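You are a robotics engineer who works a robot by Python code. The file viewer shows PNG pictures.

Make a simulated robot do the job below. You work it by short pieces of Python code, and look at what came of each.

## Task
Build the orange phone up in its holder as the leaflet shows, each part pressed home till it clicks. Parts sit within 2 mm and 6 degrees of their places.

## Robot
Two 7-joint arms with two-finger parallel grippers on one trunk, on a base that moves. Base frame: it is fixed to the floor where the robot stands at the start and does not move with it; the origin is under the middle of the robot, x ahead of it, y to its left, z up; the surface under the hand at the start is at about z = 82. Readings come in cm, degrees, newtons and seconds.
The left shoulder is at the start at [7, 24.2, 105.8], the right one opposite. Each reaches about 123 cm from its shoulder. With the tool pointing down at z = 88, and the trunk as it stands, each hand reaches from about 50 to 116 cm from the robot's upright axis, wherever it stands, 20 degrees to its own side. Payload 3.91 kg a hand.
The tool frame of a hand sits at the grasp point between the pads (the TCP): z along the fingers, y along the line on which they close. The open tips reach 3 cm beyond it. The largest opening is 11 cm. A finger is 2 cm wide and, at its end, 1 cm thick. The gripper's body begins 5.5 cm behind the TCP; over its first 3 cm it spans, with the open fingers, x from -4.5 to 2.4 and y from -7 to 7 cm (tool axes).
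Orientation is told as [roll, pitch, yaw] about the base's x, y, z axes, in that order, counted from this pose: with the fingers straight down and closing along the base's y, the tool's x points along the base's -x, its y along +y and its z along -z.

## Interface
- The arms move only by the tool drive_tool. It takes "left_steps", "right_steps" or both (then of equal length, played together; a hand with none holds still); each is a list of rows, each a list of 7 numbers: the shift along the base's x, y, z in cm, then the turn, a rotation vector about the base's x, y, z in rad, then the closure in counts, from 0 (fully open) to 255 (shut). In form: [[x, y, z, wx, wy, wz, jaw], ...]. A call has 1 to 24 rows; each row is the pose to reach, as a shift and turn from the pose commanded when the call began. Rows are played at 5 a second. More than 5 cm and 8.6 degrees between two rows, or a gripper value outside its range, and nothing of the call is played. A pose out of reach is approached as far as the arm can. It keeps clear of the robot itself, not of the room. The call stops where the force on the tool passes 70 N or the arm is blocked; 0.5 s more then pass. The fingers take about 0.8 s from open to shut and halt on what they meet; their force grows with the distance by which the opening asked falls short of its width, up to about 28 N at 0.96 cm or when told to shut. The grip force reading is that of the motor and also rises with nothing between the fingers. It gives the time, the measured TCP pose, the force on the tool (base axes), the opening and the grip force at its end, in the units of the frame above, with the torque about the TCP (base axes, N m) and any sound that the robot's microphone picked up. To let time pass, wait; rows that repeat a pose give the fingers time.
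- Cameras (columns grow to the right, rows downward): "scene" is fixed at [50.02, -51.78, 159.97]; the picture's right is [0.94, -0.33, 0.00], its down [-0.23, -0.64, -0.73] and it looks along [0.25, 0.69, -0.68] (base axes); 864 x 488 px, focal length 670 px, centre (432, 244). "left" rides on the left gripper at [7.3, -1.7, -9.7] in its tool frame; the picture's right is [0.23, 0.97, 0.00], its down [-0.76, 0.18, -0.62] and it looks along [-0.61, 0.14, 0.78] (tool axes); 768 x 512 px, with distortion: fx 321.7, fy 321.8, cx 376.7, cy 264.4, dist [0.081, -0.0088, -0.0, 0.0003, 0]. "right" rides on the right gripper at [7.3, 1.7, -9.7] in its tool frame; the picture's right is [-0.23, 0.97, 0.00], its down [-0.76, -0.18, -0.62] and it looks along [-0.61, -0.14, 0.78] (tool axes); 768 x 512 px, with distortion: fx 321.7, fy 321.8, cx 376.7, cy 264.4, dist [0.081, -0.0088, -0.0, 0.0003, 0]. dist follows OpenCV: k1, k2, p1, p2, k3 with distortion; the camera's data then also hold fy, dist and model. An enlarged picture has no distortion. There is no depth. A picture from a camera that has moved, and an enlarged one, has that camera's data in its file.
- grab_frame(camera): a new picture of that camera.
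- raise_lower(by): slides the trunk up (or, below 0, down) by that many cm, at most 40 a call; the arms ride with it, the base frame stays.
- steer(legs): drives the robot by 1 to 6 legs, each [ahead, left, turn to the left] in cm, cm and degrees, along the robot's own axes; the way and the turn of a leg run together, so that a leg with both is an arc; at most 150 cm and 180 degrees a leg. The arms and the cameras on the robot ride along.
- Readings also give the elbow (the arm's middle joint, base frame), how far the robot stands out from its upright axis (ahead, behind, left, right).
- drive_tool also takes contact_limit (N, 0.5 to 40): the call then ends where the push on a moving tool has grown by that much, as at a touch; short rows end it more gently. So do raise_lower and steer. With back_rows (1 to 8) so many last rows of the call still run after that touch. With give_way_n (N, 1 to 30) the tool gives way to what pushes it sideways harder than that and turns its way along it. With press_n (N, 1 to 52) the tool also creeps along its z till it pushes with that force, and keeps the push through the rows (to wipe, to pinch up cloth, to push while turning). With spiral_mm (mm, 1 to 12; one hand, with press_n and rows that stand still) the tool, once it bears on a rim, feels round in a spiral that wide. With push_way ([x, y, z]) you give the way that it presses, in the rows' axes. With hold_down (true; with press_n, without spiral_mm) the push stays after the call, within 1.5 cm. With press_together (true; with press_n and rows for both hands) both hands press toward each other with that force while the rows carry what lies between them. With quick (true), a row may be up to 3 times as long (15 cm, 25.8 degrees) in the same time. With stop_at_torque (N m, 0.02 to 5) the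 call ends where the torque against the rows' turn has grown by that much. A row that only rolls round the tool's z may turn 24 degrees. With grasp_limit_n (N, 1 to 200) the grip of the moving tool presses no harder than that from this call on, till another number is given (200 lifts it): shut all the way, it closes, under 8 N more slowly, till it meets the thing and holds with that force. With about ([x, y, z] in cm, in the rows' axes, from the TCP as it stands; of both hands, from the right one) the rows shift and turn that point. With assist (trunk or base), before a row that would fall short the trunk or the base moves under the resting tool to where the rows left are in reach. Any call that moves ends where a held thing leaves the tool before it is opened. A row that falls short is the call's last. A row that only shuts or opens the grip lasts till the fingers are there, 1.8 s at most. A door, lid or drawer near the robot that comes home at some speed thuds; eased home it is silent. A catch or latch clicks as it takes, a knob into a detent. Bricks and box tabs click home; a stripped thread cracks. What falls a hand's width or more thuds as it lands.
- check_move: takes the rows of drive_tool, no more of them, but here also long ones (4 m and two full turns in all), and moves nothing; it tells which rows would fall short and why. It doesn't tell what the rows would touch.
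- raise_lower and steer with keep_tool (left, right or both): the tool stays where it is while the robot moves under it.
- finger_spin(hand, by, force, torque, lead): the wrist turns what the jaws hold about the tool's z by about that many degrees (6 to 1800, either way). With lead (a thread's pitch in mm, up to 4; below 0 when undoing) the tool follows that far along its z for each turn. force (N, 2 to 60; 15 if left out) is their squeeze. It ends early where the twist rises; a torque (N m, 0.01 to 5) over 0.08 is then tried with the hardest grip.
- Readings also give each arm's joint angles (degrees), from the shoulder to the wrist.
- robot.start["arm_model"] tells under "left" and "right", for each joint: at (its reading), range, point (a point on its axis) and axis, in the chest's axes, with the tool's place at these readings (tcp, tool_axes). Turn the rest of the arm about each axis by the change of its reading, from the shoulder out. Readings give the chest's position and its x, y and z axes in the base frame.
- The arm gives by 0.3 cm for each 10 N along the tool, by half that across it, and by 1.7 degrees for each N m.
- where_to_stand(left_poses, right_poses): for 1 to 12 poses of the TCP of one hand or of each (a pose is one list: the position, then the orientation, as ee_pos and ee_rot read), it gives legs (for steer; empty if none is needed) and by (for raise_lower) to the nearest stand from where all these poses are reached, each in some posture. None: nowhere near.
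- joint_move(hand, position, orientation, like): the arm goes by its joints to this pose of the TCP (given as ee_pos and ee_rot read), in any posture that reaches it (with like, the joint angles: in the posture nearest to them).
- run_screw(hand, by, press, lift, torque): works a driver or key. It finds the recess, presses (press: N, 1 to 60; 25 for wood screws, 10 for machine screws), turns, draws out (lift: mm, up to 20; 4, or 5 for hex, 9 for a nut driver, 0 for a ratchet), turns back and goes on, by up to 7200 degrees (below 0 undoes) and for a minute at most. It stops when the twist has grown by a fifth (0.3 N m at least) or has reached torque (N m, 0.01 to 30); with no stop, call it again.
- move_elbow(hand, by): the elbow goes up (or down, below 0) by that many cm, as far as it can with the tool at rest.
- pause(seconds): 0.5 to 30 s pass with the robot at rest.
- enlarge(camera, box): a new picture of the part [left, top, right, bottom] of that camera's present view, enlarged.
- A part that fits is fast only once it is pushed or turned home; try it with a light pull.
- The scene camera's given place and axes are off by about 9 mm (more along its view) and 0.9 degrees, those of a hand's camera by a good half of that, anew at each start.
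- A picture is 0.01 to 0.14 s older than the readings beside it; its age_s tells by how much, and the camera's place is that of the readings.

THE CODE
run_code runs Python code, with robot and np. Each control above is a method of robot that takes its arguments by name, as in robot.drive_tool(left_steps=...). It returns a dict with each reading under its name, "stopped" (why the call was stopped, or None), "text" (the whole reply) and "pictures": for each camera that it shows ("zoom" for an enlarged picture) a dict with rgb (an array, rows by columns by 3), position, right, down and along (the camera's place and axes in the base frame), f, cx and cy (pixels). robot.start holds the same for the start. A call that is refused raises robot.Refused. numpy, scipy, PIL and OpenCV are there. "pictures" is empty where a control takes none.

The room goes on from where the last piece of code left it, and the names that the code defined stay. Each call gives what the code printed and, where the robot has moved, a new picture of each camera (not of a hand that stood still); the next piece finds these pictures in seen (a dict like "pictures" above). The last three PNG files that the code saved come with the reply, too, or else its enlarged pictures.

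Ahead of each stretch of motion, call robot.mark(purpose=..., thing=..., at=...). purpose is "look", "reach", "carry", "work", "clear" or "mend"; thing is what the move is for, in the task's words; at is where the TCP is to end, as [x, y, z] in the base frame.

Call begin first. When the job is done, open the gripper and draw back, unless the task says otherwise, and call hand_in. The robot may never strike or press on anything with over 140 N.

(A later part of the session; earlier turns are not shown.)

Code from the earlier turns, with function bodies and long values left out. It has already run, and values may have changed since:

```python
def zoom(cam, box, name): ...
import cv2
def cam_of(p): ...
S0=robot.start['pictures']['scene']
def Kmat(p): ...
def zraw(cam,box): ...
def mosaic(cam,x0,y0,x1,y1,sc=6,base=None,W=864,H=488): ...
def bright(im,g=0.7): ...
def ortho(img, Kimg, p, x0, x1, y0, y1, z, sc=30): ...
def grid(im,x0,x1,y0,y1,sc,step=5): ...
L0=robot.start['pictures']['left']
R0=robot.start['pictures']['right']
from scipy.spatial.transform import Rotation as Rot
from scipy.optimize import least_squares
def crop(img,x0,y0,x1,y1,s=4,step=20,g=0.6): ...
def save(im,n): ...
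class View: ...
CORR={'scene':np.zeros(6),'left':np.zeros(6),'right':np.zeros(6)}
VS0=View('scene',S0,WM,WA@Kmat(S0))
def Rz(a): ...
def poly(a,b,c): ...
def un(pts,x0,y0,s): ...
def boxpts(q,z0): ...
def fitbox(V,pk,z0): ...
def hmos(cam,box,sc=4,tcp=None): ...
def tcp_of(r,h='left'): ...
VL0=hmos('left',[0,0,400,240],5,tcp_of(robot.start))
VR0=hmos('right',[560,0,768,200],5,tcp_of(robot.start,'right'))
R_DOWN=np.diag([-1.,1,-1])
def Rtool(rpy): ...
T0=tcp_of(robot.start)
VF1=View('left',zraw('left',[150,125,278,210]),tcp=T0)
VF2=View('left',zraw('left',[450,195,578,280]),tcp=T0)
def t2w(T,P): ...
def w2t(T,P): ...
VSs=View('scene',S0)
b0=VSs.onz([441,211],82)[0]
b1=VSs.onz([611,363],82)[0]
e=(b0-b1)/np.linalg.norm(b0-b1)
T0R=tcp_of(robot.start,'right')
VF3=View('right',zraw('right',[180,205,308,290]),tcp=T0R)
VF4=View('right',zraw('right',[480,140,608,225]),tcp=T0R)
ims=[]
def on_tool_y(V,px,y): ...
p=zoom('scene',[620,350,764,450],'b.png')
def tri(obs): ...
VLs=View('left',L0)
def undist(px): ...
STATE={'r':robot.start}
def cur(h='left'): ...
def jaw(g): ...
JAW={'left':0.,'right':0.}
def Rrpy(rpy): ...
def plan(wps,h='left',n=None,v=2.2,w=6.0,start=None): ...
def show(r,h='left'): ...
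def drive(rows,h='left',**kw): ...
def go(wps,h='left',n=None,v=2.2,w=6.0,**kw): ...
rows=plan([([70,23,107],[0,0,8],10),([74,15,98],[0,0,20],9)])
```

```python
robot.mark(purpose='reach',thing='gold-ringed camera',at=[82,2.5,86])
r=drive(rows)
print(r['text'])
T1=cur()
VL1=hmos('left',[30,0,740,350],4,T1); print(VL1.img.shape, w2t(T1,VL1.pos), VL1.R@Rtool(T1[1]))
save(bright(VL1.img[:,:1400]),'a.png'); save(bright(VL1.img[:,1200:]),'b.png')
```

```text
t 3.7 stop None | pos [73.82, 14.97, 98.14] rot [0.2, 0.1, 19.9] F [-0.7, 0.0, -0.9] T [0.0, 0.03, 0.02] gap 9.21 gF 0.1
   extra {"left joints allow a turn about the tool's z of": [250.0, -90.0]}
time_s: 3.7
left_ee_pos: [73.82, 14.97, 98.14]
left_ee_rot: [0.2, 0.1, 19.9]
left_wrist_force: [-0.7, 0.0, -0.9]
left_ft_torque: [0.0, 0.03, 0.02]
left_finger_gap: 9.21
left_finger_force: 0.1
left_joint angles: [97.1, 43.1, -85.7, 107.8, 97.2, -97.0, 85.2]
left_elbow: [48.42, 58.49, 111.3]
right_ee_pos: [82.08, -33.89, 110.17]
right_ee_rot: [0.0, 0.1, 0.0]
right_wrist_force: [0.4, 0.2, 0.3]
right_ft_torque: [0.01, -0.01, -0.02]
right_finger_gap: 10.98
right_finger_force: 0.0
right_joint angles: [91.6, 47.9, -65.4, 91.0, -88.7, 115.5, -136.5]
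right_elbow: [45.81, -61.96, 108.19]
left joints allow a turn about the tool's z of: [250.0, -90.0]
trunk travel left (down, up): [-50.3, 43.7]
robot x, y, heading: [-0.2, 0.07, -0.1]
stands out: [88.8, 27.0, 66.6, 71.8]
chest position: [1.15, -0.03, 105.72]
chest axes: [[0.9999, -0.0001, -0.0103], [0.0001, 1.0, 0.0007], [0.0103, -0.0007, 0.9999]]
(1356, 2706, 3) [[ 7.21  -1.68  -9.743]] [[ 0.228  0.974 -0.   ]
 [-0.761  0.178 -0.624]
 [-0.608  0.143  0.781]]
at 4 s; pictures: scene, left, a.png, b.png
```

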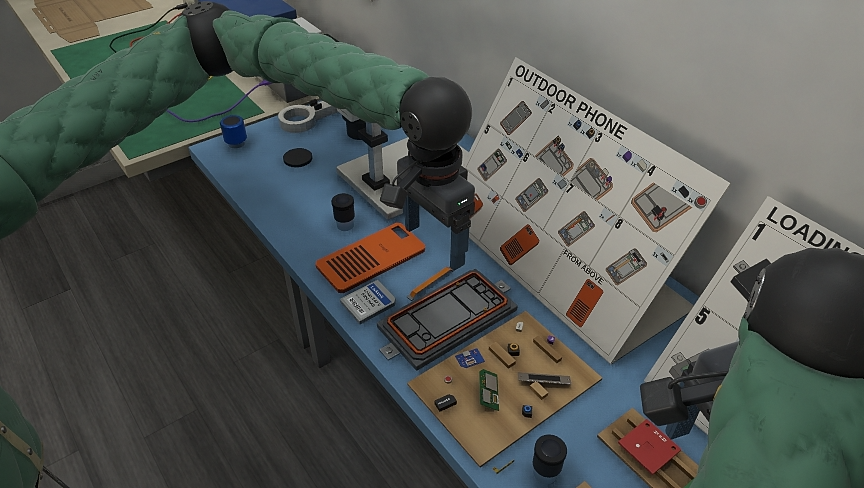

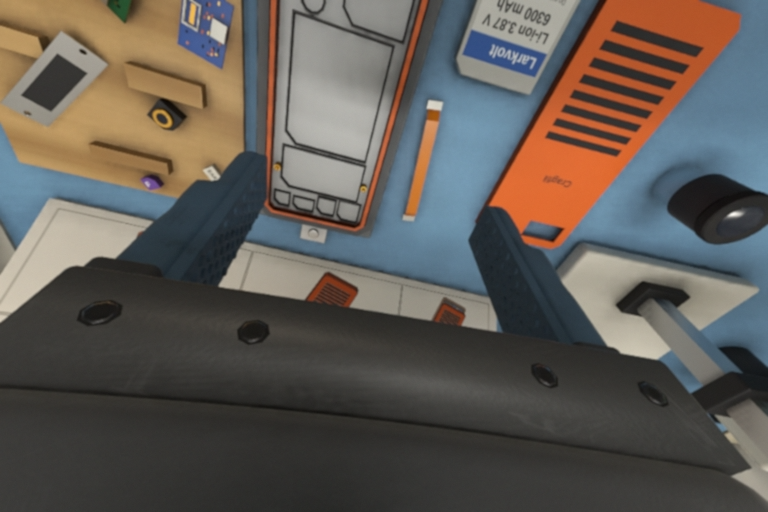

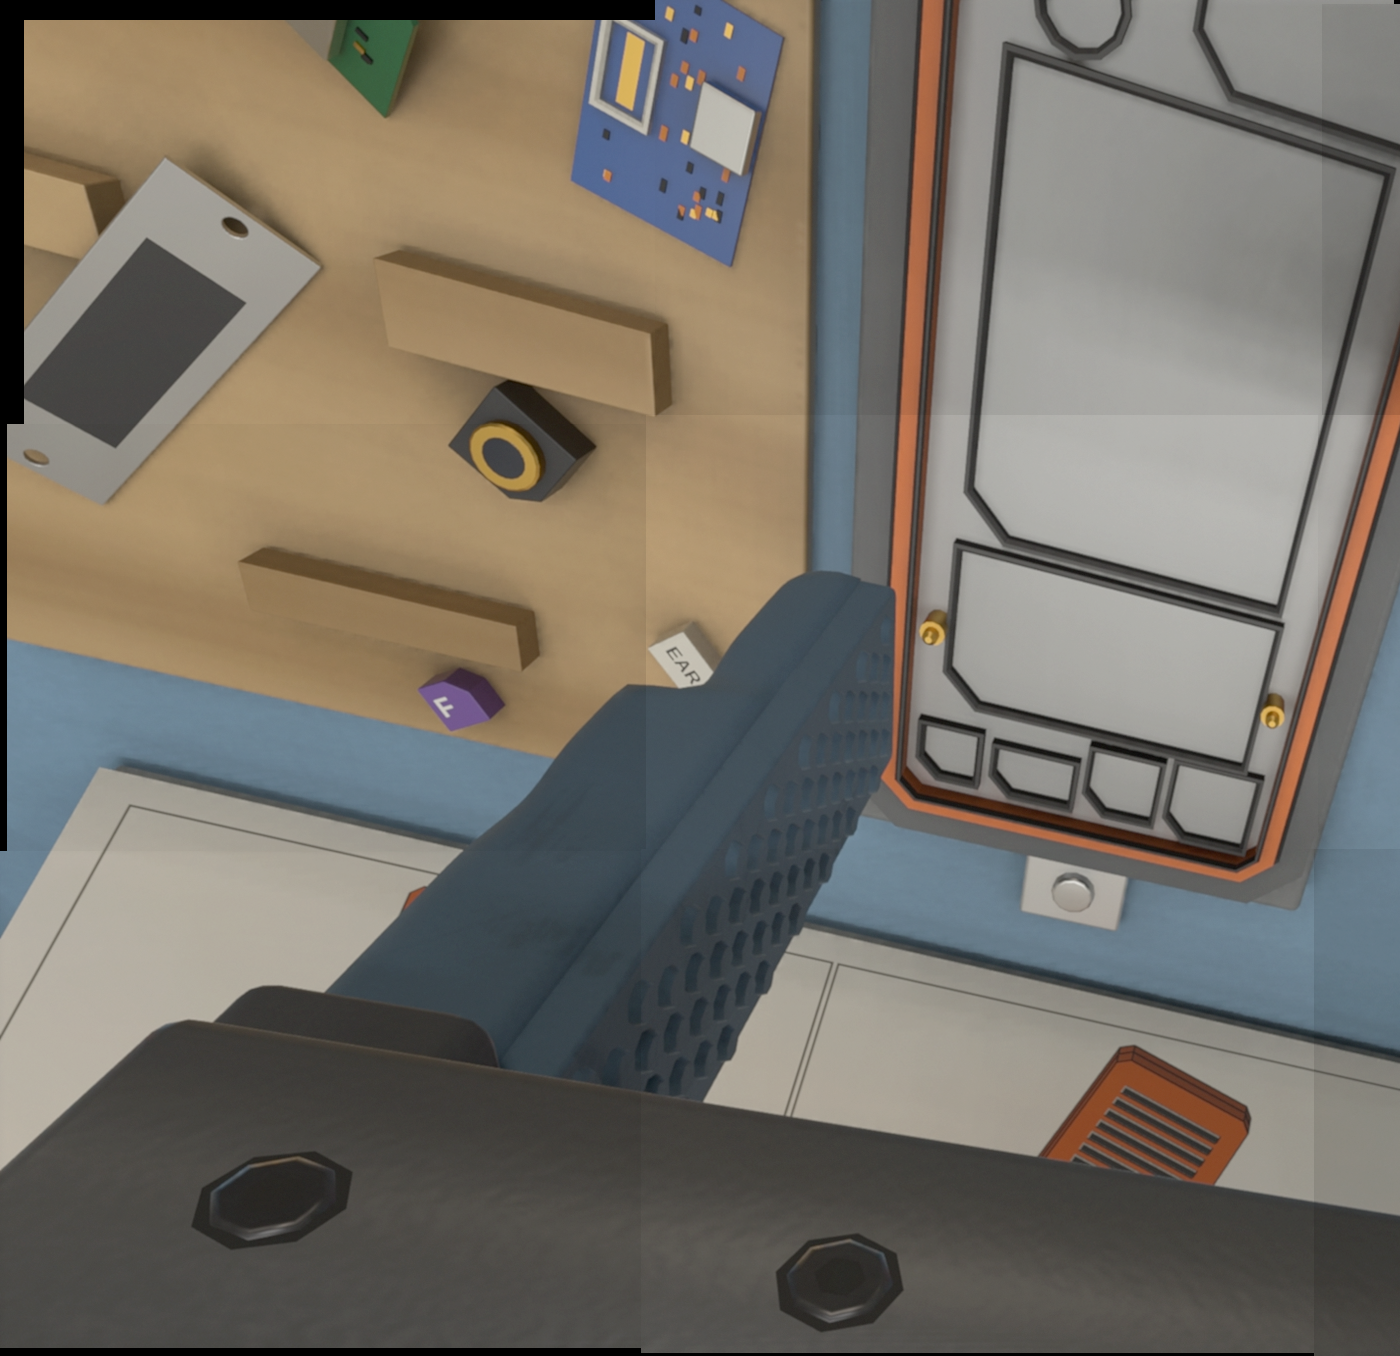

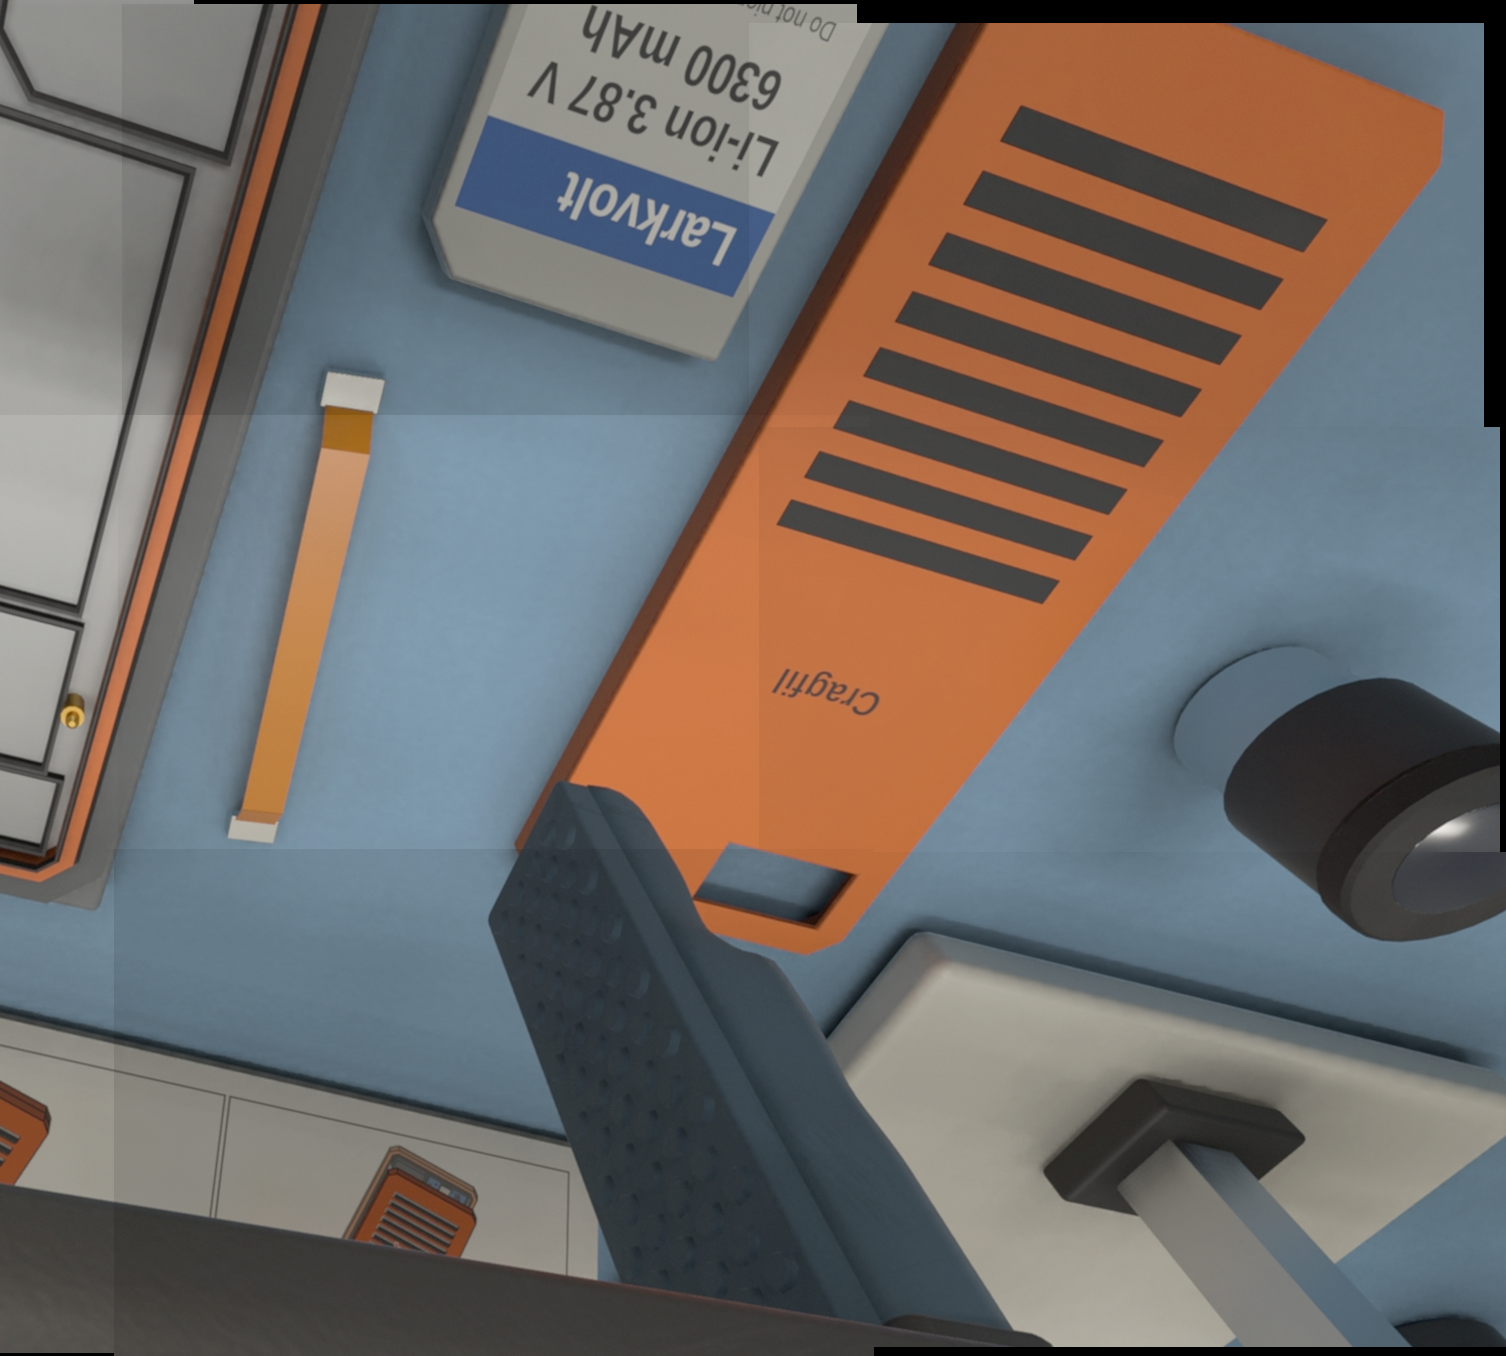

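```python
pr=robot.grab_frame(camera='right')['pictures']['right']; print(pr['position'],R0['position'],pr['along'],R0['along'])
VL1p=hmos('left',[250,0,440,250],6,T1)
m,A=mosaic('scene',380,195,520,275); VS1=View('scene',S0,m,A@Kmat(S0))
print(VL1p.img.shape)
save(crop(VL1p.img,60,800,760,1400,2,50,.7),'a.png')
save(crop(m,100,50,620,480,2,50),'b.png')
```

```text
[ 74.68 -32.14 120.06] [ 74.58 -32.03 120.21] [ 0.605 -0.142 -0.783] [ 0.606 -0.141 -0.783]
(1438, 1131, 3)
at 4 s; pictures: a.png, b.png
```

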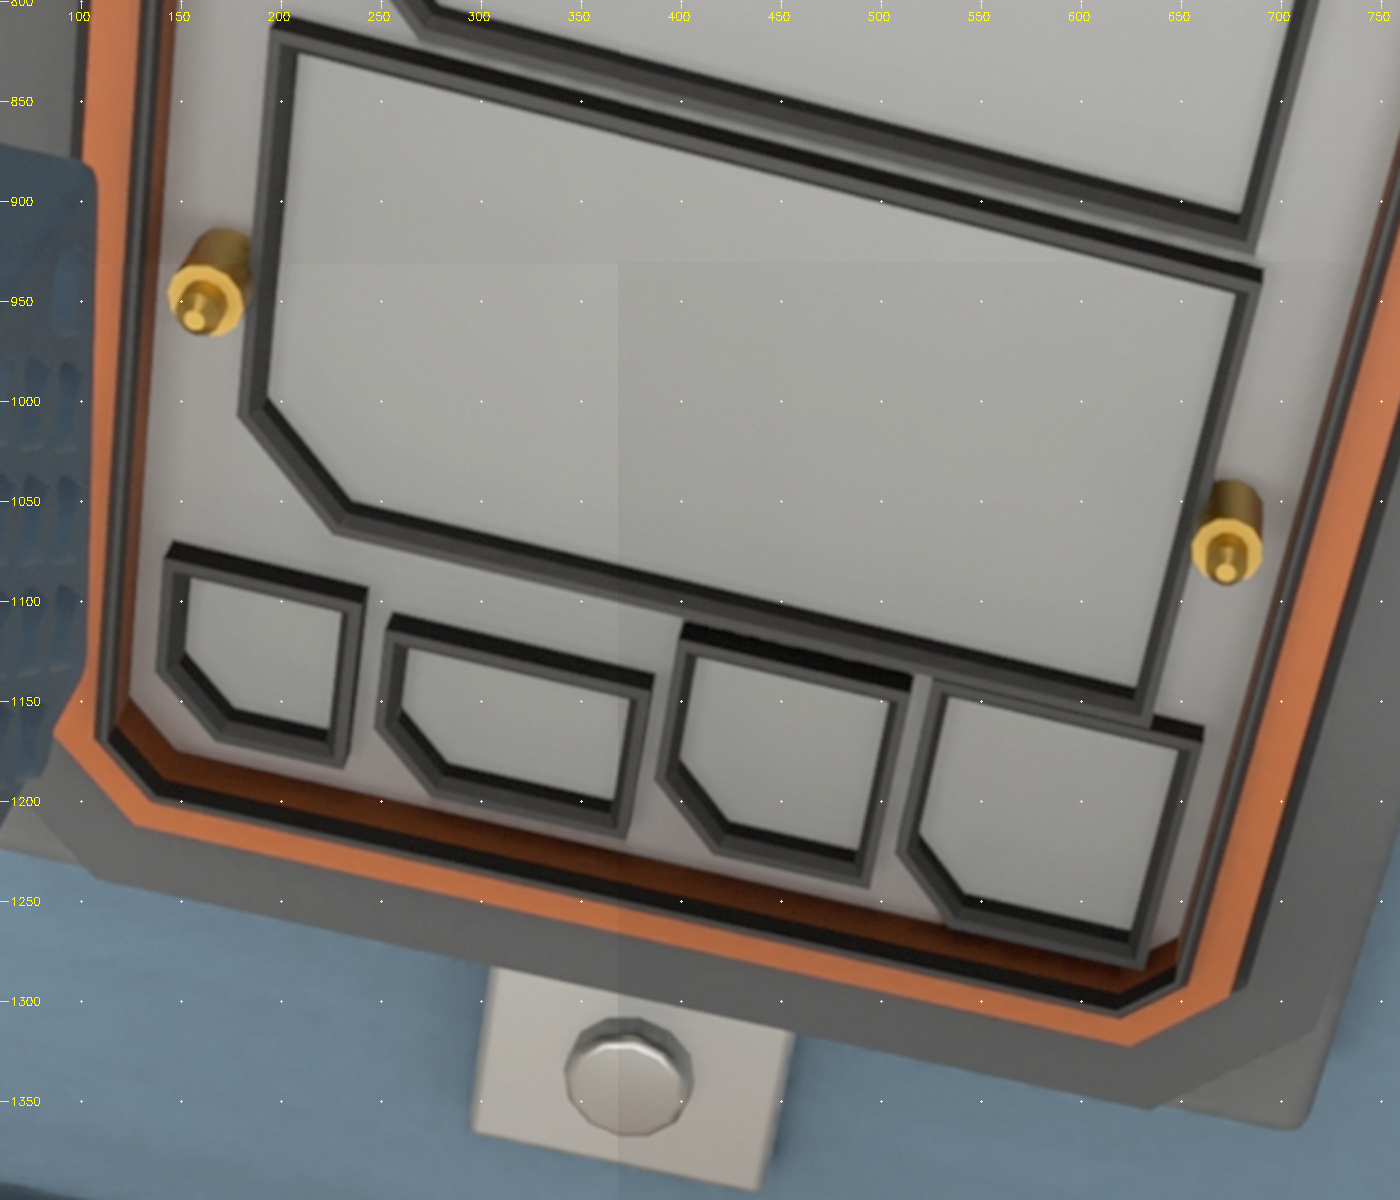

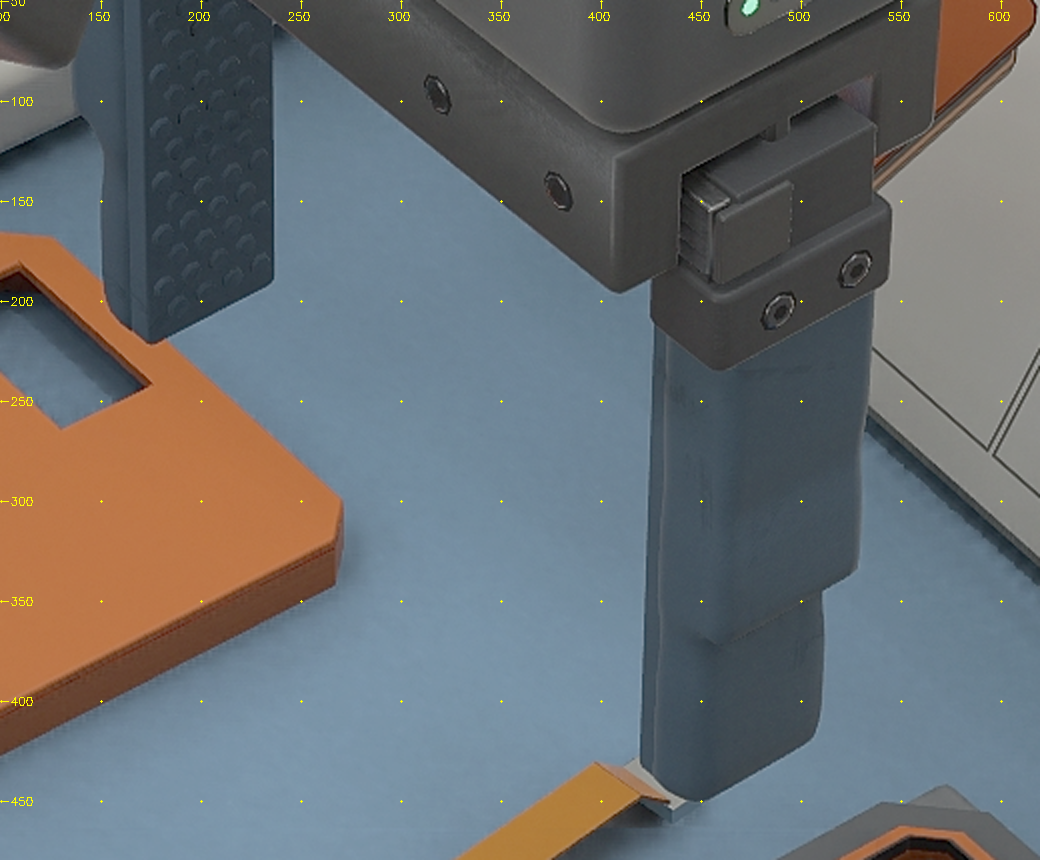

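```python
r=go([([79.5,6.5,92.5],[0,0,58],5.5)])
T2=cur()
VL2=hmos('left',[30,0,740,350],4,T2); print(VL2.img.shape, w2t(T2,VL2.pos), VL2.R@Rtool(T2[1]))
m,A=mosaic('scene',440,240,580,320); VS2=View('scene',S0,m,A@Kmat(S0))
pr=robot.grab_frame(camera='right')['pictures']['right']; print(pr['position'],r['right_ee_pos'],r['chest position'],r['chest axes'])
save(bright(VL2.img[:,:1400]),'a.png'); save(bright(VL2.img[:,1200:]),'b.png'); save(bright(m),'c.png')
```

```text
t 5.6 stop None | pos [79.51, 6.47, 92.42] rot [0.1, -0.4, 58.0] F [0.0, -0.2, -0.7] T [0.0, -0.02, -0.02] gap 5.66 gF 0.0
   extra {"left joints allow a turn about the tool's z of": [290.0, -50.0]}
(1356, 2706, 3) [[ 7.38  -1.689 -9.715]] [[ 0.227  0.974 -0.   ]
 [-0.76   0.177 -0.625]
 [-0.609  0.142  0.781]]
[ 74.7  -32.17 120.03] [82.09, -33.92, 110.14] [1.29, -0.23, 105.79] [[0.9999, 0.0001, -0.0109], [-0.0001, 1.0, 0.0017], [0.0109, -0.0017, 0.9999]]
at 6 s; pictures: scene, left, a.png, b.png, c.png
```

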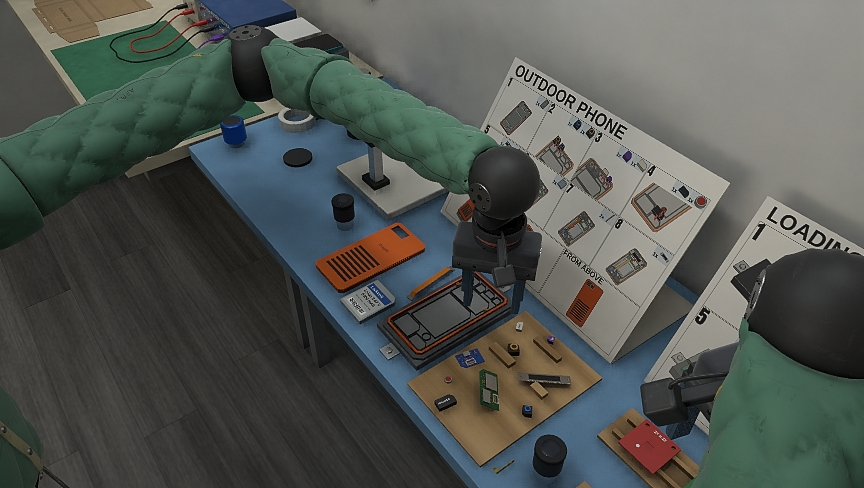

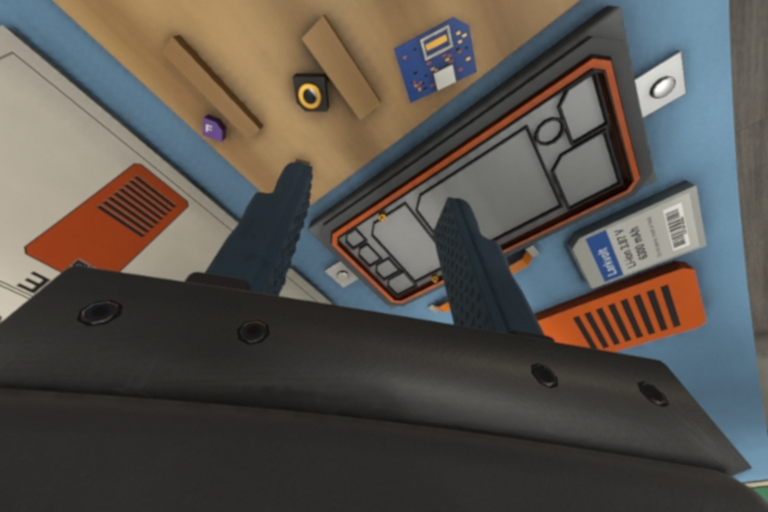

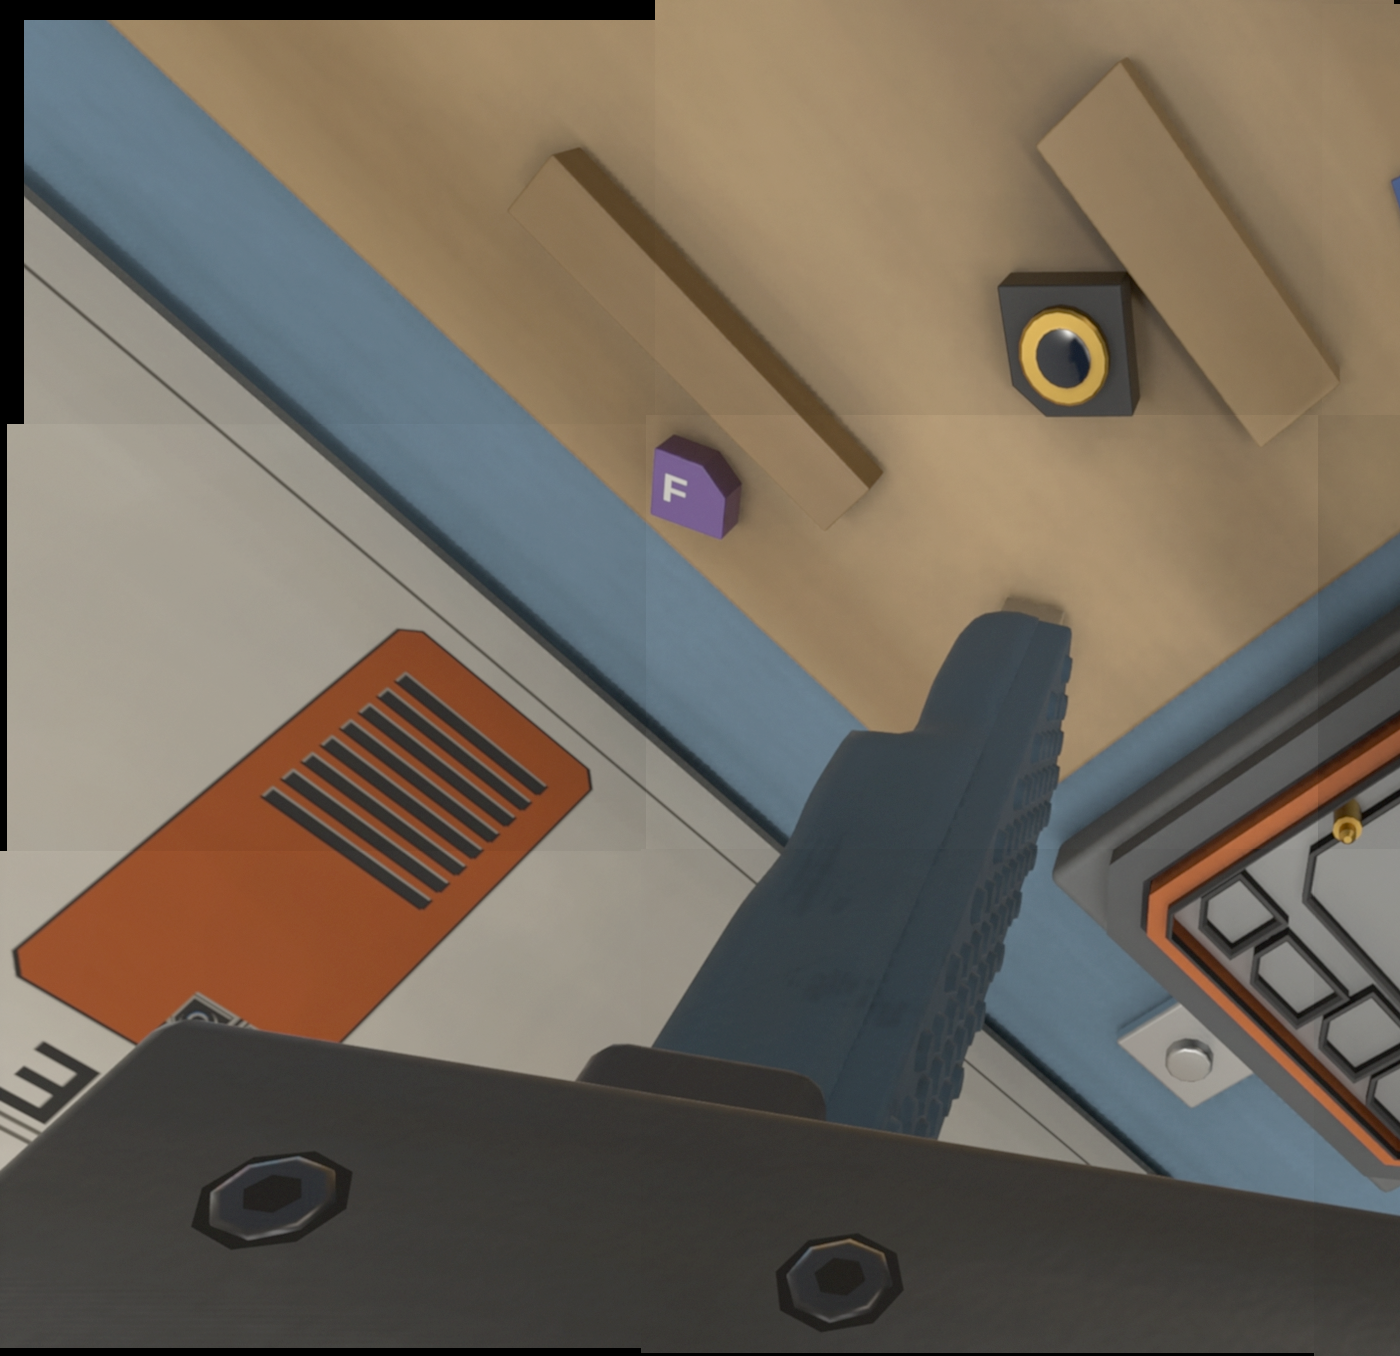

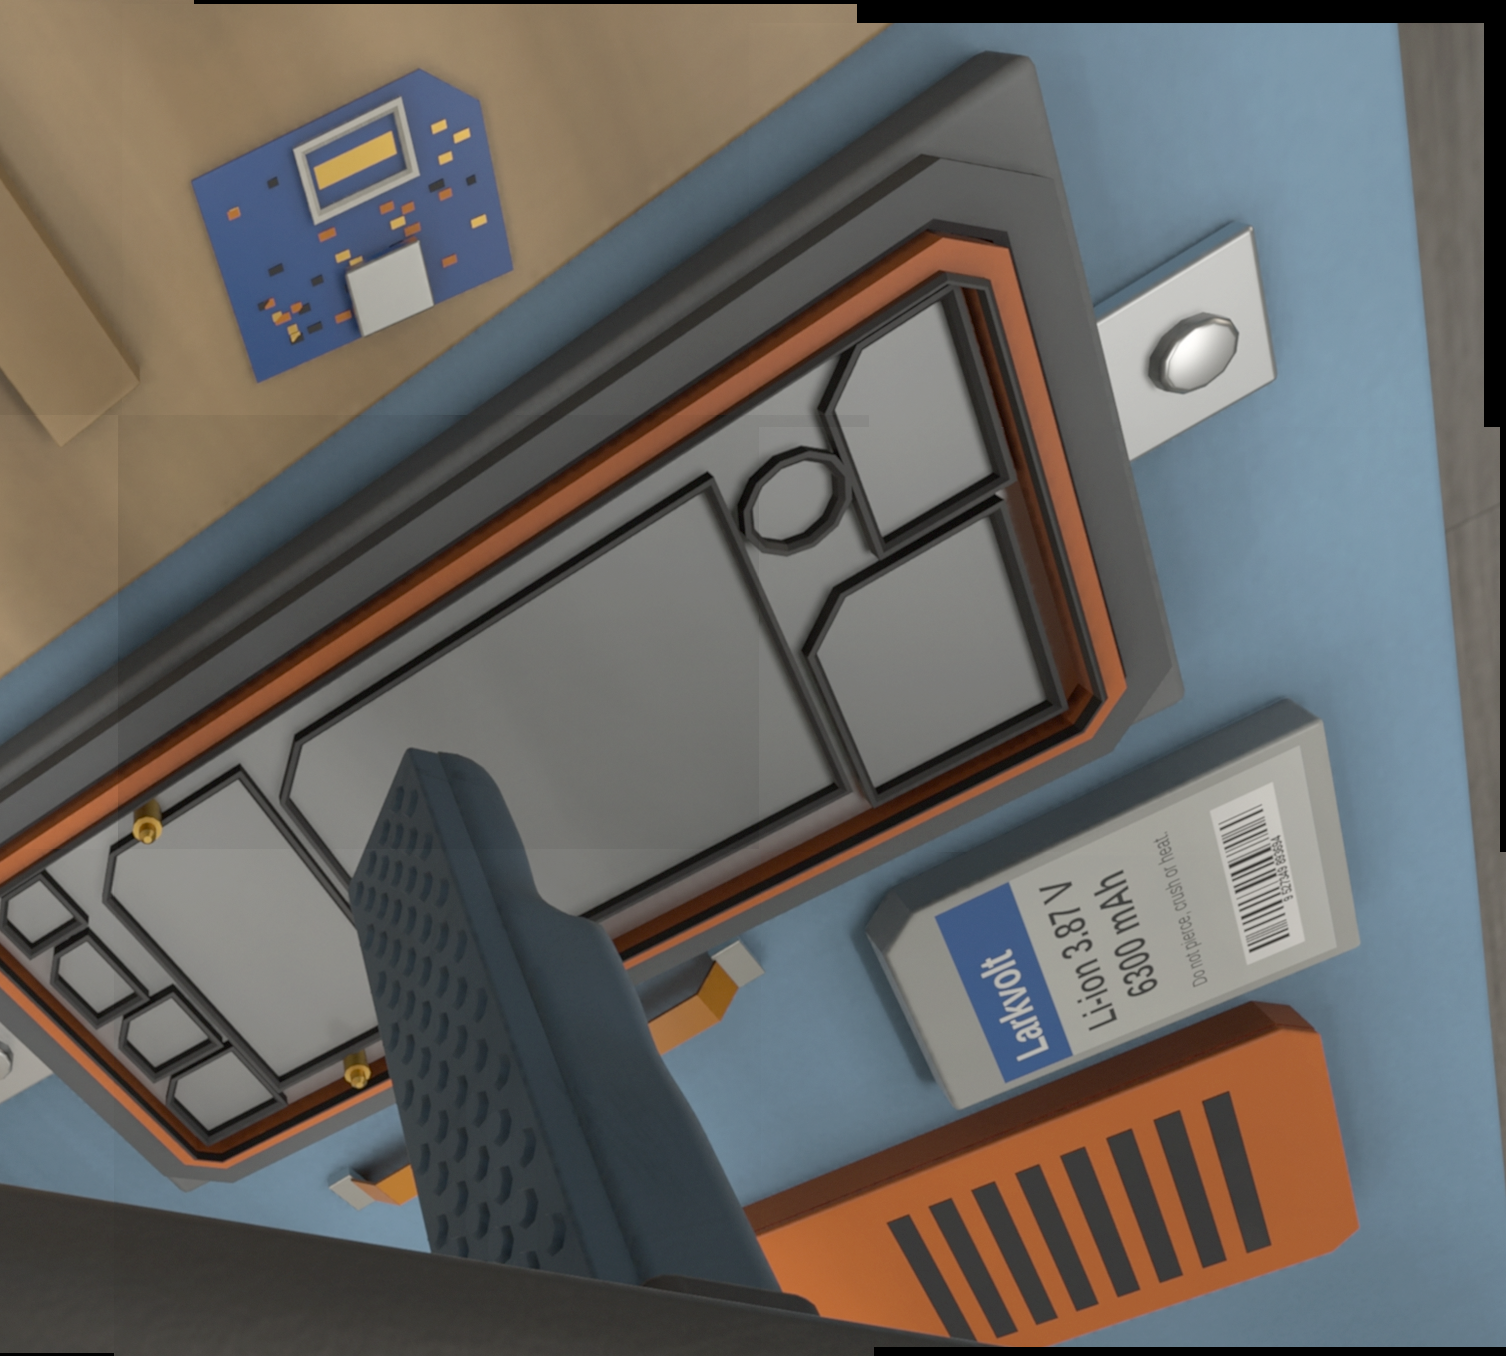

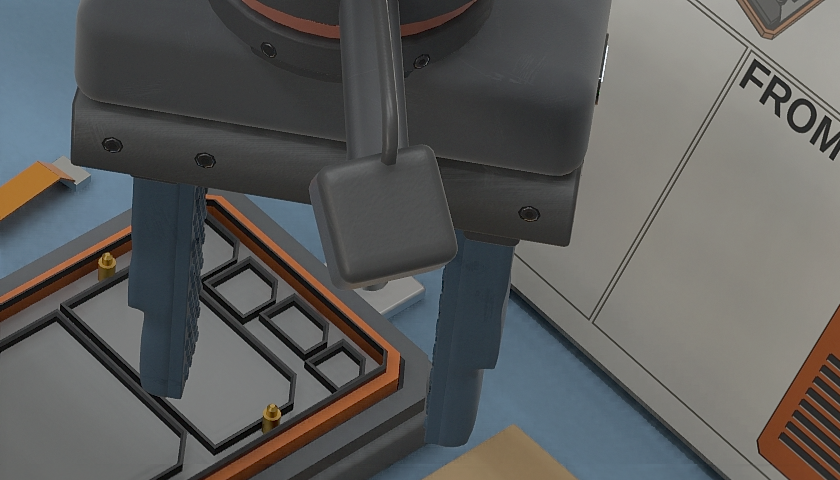

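```python
VL2p=hmos('left',[320,40,660,310],6,T2)
VW={'S':VS0,'L0':VL0,'L1':VL1,'L2':VL2,'R0':VR0}
b=lambda x,y:(x+580,y+580); q=lambda x,y:(x+1200,y)
OBS={
'bTL':dict(S=(408,438),L0=(1177,144),L1=q(733,297),L2=q(1006,1083)),
'bTR':dict(S=(520,553),L0=(923,170),L1=q(455,206),L2=q(935,916)),
'bBL':dict(S=(372,457),L0=(1157,64),L1=q(775,214),L2=q(1074,1055)),
'bBR':dict(S=(484,573),L0=(897,92),L1=q(488,115),L2=q(1009,883)),
'cTL':dict(S=(333,210),L1=q(1042,604)),
'cTR':dict(S=(450,327),L0=(1363,316),L1=q(777,524),L2=q(887,1223)),
'cBR':dict(S=(240,433),L1=q(1021,106),L2=q(1229,1092)),
'cBL':dict(S=(126,309),L1=q(1327,220),L2=q(1271,1245)),
'A':dict(S=b(454,250),L0=(381,501),L1=(731,266),L2=q(257,383)),
'B':dict(S=b(499,328),L0=(257,482),L1=(571,180),L2=q(191,181)),
'C':dict(S=b(320,294),L0=(319,321),L1=(783,37),L2=q(513,269)),
'pinL':dict(S=(917,434),L0=(905,710),L1=(1272,722),L2=q(359,1083)),
'pinR':dict(S=(1082,585.4),L0=(627,733),L1=(928,638),L2=(1347,839)),
'lens':dict(S=(1254.1,818.1),L0=(312,706),L1=(503,458),L2=(1063,358)),
'Ft4':dict(S=(1500.6,762.4),L0=(372,916),L1=(419,692),L2=(651,514)),
'Ft3':dict(S=(1461.6,750.9),L0=(411,942),L1=(450,731),L2=(722,539)),
'h1':dict(S=b(712,416),L0=(89,602),L1=(235,227)),
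'h2':dict(S=b(1001,437),L0=(70,821),L1=(36,457),R0=(635,307)),
'k1':dict(S=b(933,321),L0=(215,855),L1=(238,561),L2=(554,155),R0=(832,263)),
'k2':dict(S=b(962,303),L2=(508,210),R0=(831,310)),
'k3':dict(S=b(790,193),L0=(402,838),L1=(516,624),L2=(869,488)),
}
PT={}
def BA(sp=0.05,sr=0.06,verbose=True):
    names=list(OBS); hv=[k for k in VW if VW[k].cam!='scene']; cams=['scene','left','right']
    for n in names:
        if n not in PT: PT[n]=tri([(VW[k],px) for k,px in OBS[n].items()])[0]
    x0=np.concatenate([CORR[c] for c in cams]+[VW[k].d for k in hv]+[PT[n] for n in names])
    idx={k:[i for i,n in enumerate(names) if k in OBS[n]] for k in VW}; ob={k:np.array([OBS[names[i]][k] for i in idx[k]],float) for k in VW}
    def f(x):
        C={c:x[6*i:6*i+6] for i,c in enumerate(cams)}; D={k:x[18+6*i:24+6*i] for i,k in enumerate(hv)}; P=x[18+6*len(hv):].reshape(-1,3); res=[]
        for k,V in VW.items():
            if idx[k]: res.append(((V.proj(P[idx[k]],C[V.cam],D.get(k,np.zeros(6)))-ob[k])/0.7).ravel())
        res.append(C['scene']/np.r_[[np.radians(.6)]*3,.6,.6,1.5])
        for c in cams[1:]: res.append(C[c]/np.r_[[np.radians(.4)]*3,.35,.35,.7])
        for k in hv: res.append(D[k]/np.r_[[np.radians(sr)]*3,[sp]*3])
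        return np.concatenate(res)
    s=least_squares(f,x0,loss='soft_l1',f_scale=2,x_scale='jac'); x=s.x
    sd=np.sqrt(np.diag(np.linalg.inv(s.jac.T@s.jac)))
    for i,c in enumerate(cams): CORR[c]=x[6*i:6*i+6]; print(c,np.degrees(CORR[c][:3]),CORR[c][3:],'sd',np.degrees(sd[6*i:6*i+3]),sd[6*i+3:6*i+6])
    for i,k in enumerate(hv): VW[k].d=x[18+6*i:24+6*i]; print(k,np.degrees(VW[k].d[:3]),VW[k].d[3:])
    for n,P in zip(names,x[18+6*len(hv):].reshape(-1,3)):
        PT[n]=P
        if verbose: print(n,P,{k:round(float(np.linalg.norm(VW[k].proj(P)[0]-px)),1) for k,px in OBS[n].items()})
    print('cost',s.cost,len(s.fun),sd[-3:])
BA()
```

```text
scene [-0.145  0.244  0.508] [ 0.101 -0.209 -0.32 ] sd [0.177 0.172 0.182] [0.354 0.368 0.479]
left [0.772 0.188 0.211] [0.061 0.128 0.729] sd [0.123 0.146 0.187] [0.139 0.247 0.327]
right [ 0.084  0.275 -0.015] [-0.359  0.072  0.362] sd [0.355 0.358 0.278] [0.286 0.283 0.438]
L0 [-0.018 -0.048  0.062] [ 0.021 -0.012  0.014]
L1 [-0.004  0.066 -0.015] [-0.04   0.011 -0.043]
L2 [ 0.02  -0.014 -0.041] [0.015 0.007 0.026]
R0 [-0.005 -0.001 -0.004] [ 0.001 -0.007 -0.   ]
bTL [66.034 22.488 82.31 ] {'S': 3.3, 'L0': 0.6, 'L1': 0.4, 'L2': 0.4}
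bTR [67.645 17.543 82.312] {'S': 1.1, 'L0': 0.5, 'L1': 1.4, 'L2': 0.3}
bBL [64.829 22.101 82.313] {'S': 1.3, 'L0': 0.2, 'L1': 0.1, 'L2': 0.9}
bBR [66.445 17.158 82.328] {'S': 3.3, 'L0': 0.7, 'L1': 0.6, 'L2': 0.4}
cTL [66.326 31.998 82.279] {'S': 0.0, 'L1': 0.0}
cTR [68.182 26.274 82.316] {'S': 0.2, 'L0': 0.6, 'L1': 0.5, 'L2': 0.3}
cBR [61.713 24.18  82.314] {'S': 0.7, 'L1': 0.1, 'L2': 0.4}
cBL [59.841 29.909 82.283] {'S': 0.2, 'L1': 0.2, 'L2': 0.3}
A [77.024  4.891 82.027] {'S': 1.1, 'L0': 1.5, 'L1': 1.0, 'L2': 0.7}
B [77.206  2.3   82.042] {'S': 1.4, 'L0': 0.8, 'L1': 0.9, 'L2': 0.1}
C [73.432  4.644 82.018] {'S': 0.8, 'L0': 0.9, 'L1': 0.5, 'L2': 0.5}
pinL [78.386 16.759 83.905] {'S': 1.1, 'L0': 0.3, 'L1': 0.5, 'L2': 0.7}
pinR [80.456 10.369 83.956] {'S': 0.3, 'L0': 1.2, 'L1': 0.9, 'L2': 1.4}
lens [81.873  2.664 83.111] {'S': 0.8, 'L0': 1.8, 'L1': 0.5, 'L2': 1.3}
Ft4 [88.022  2.316 83.232] {'S': 11.2, 'L0': 16.3, 'L1': 23.1, 'L2': 22.9}
Ft3 [87.738  3.193 83.031] {'S': 6.4, 'L0': 15.9, 'L1': 25.2, 'L2': 9.8}
h1 [80.773 -2.047 82.52 ] {'S': 0.2, 'L0': 0.8, 'L1': 0.6}
h2 [86.925 -4.779 82.498] {'S': 1.2, 'L0': 1.0, 'L1': 0.6, 'R0': 0.1}
k1 [86.904 -1.365 82.687] {'S': 1.1, 'L0': 1.6, 'L1': 0.2, 'L2': 1.1, 'R0': 0.3}
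k2 [87.815 -1.083 82.72 ] {'S': 1.0, 'L2': 0.7, 'R0': 0.3}
k3 [85.373  3.371 82.631] {'S': 0.8, 'L0': 0.9, 'L1': 1.5, 'L2': 0.6}
cost 423.80784058259553 200 [0.12  0.134 0.38 ]
at 6 s; pictures: 108_zoom.png, 109_zoom.png, 110_zoom.png
```

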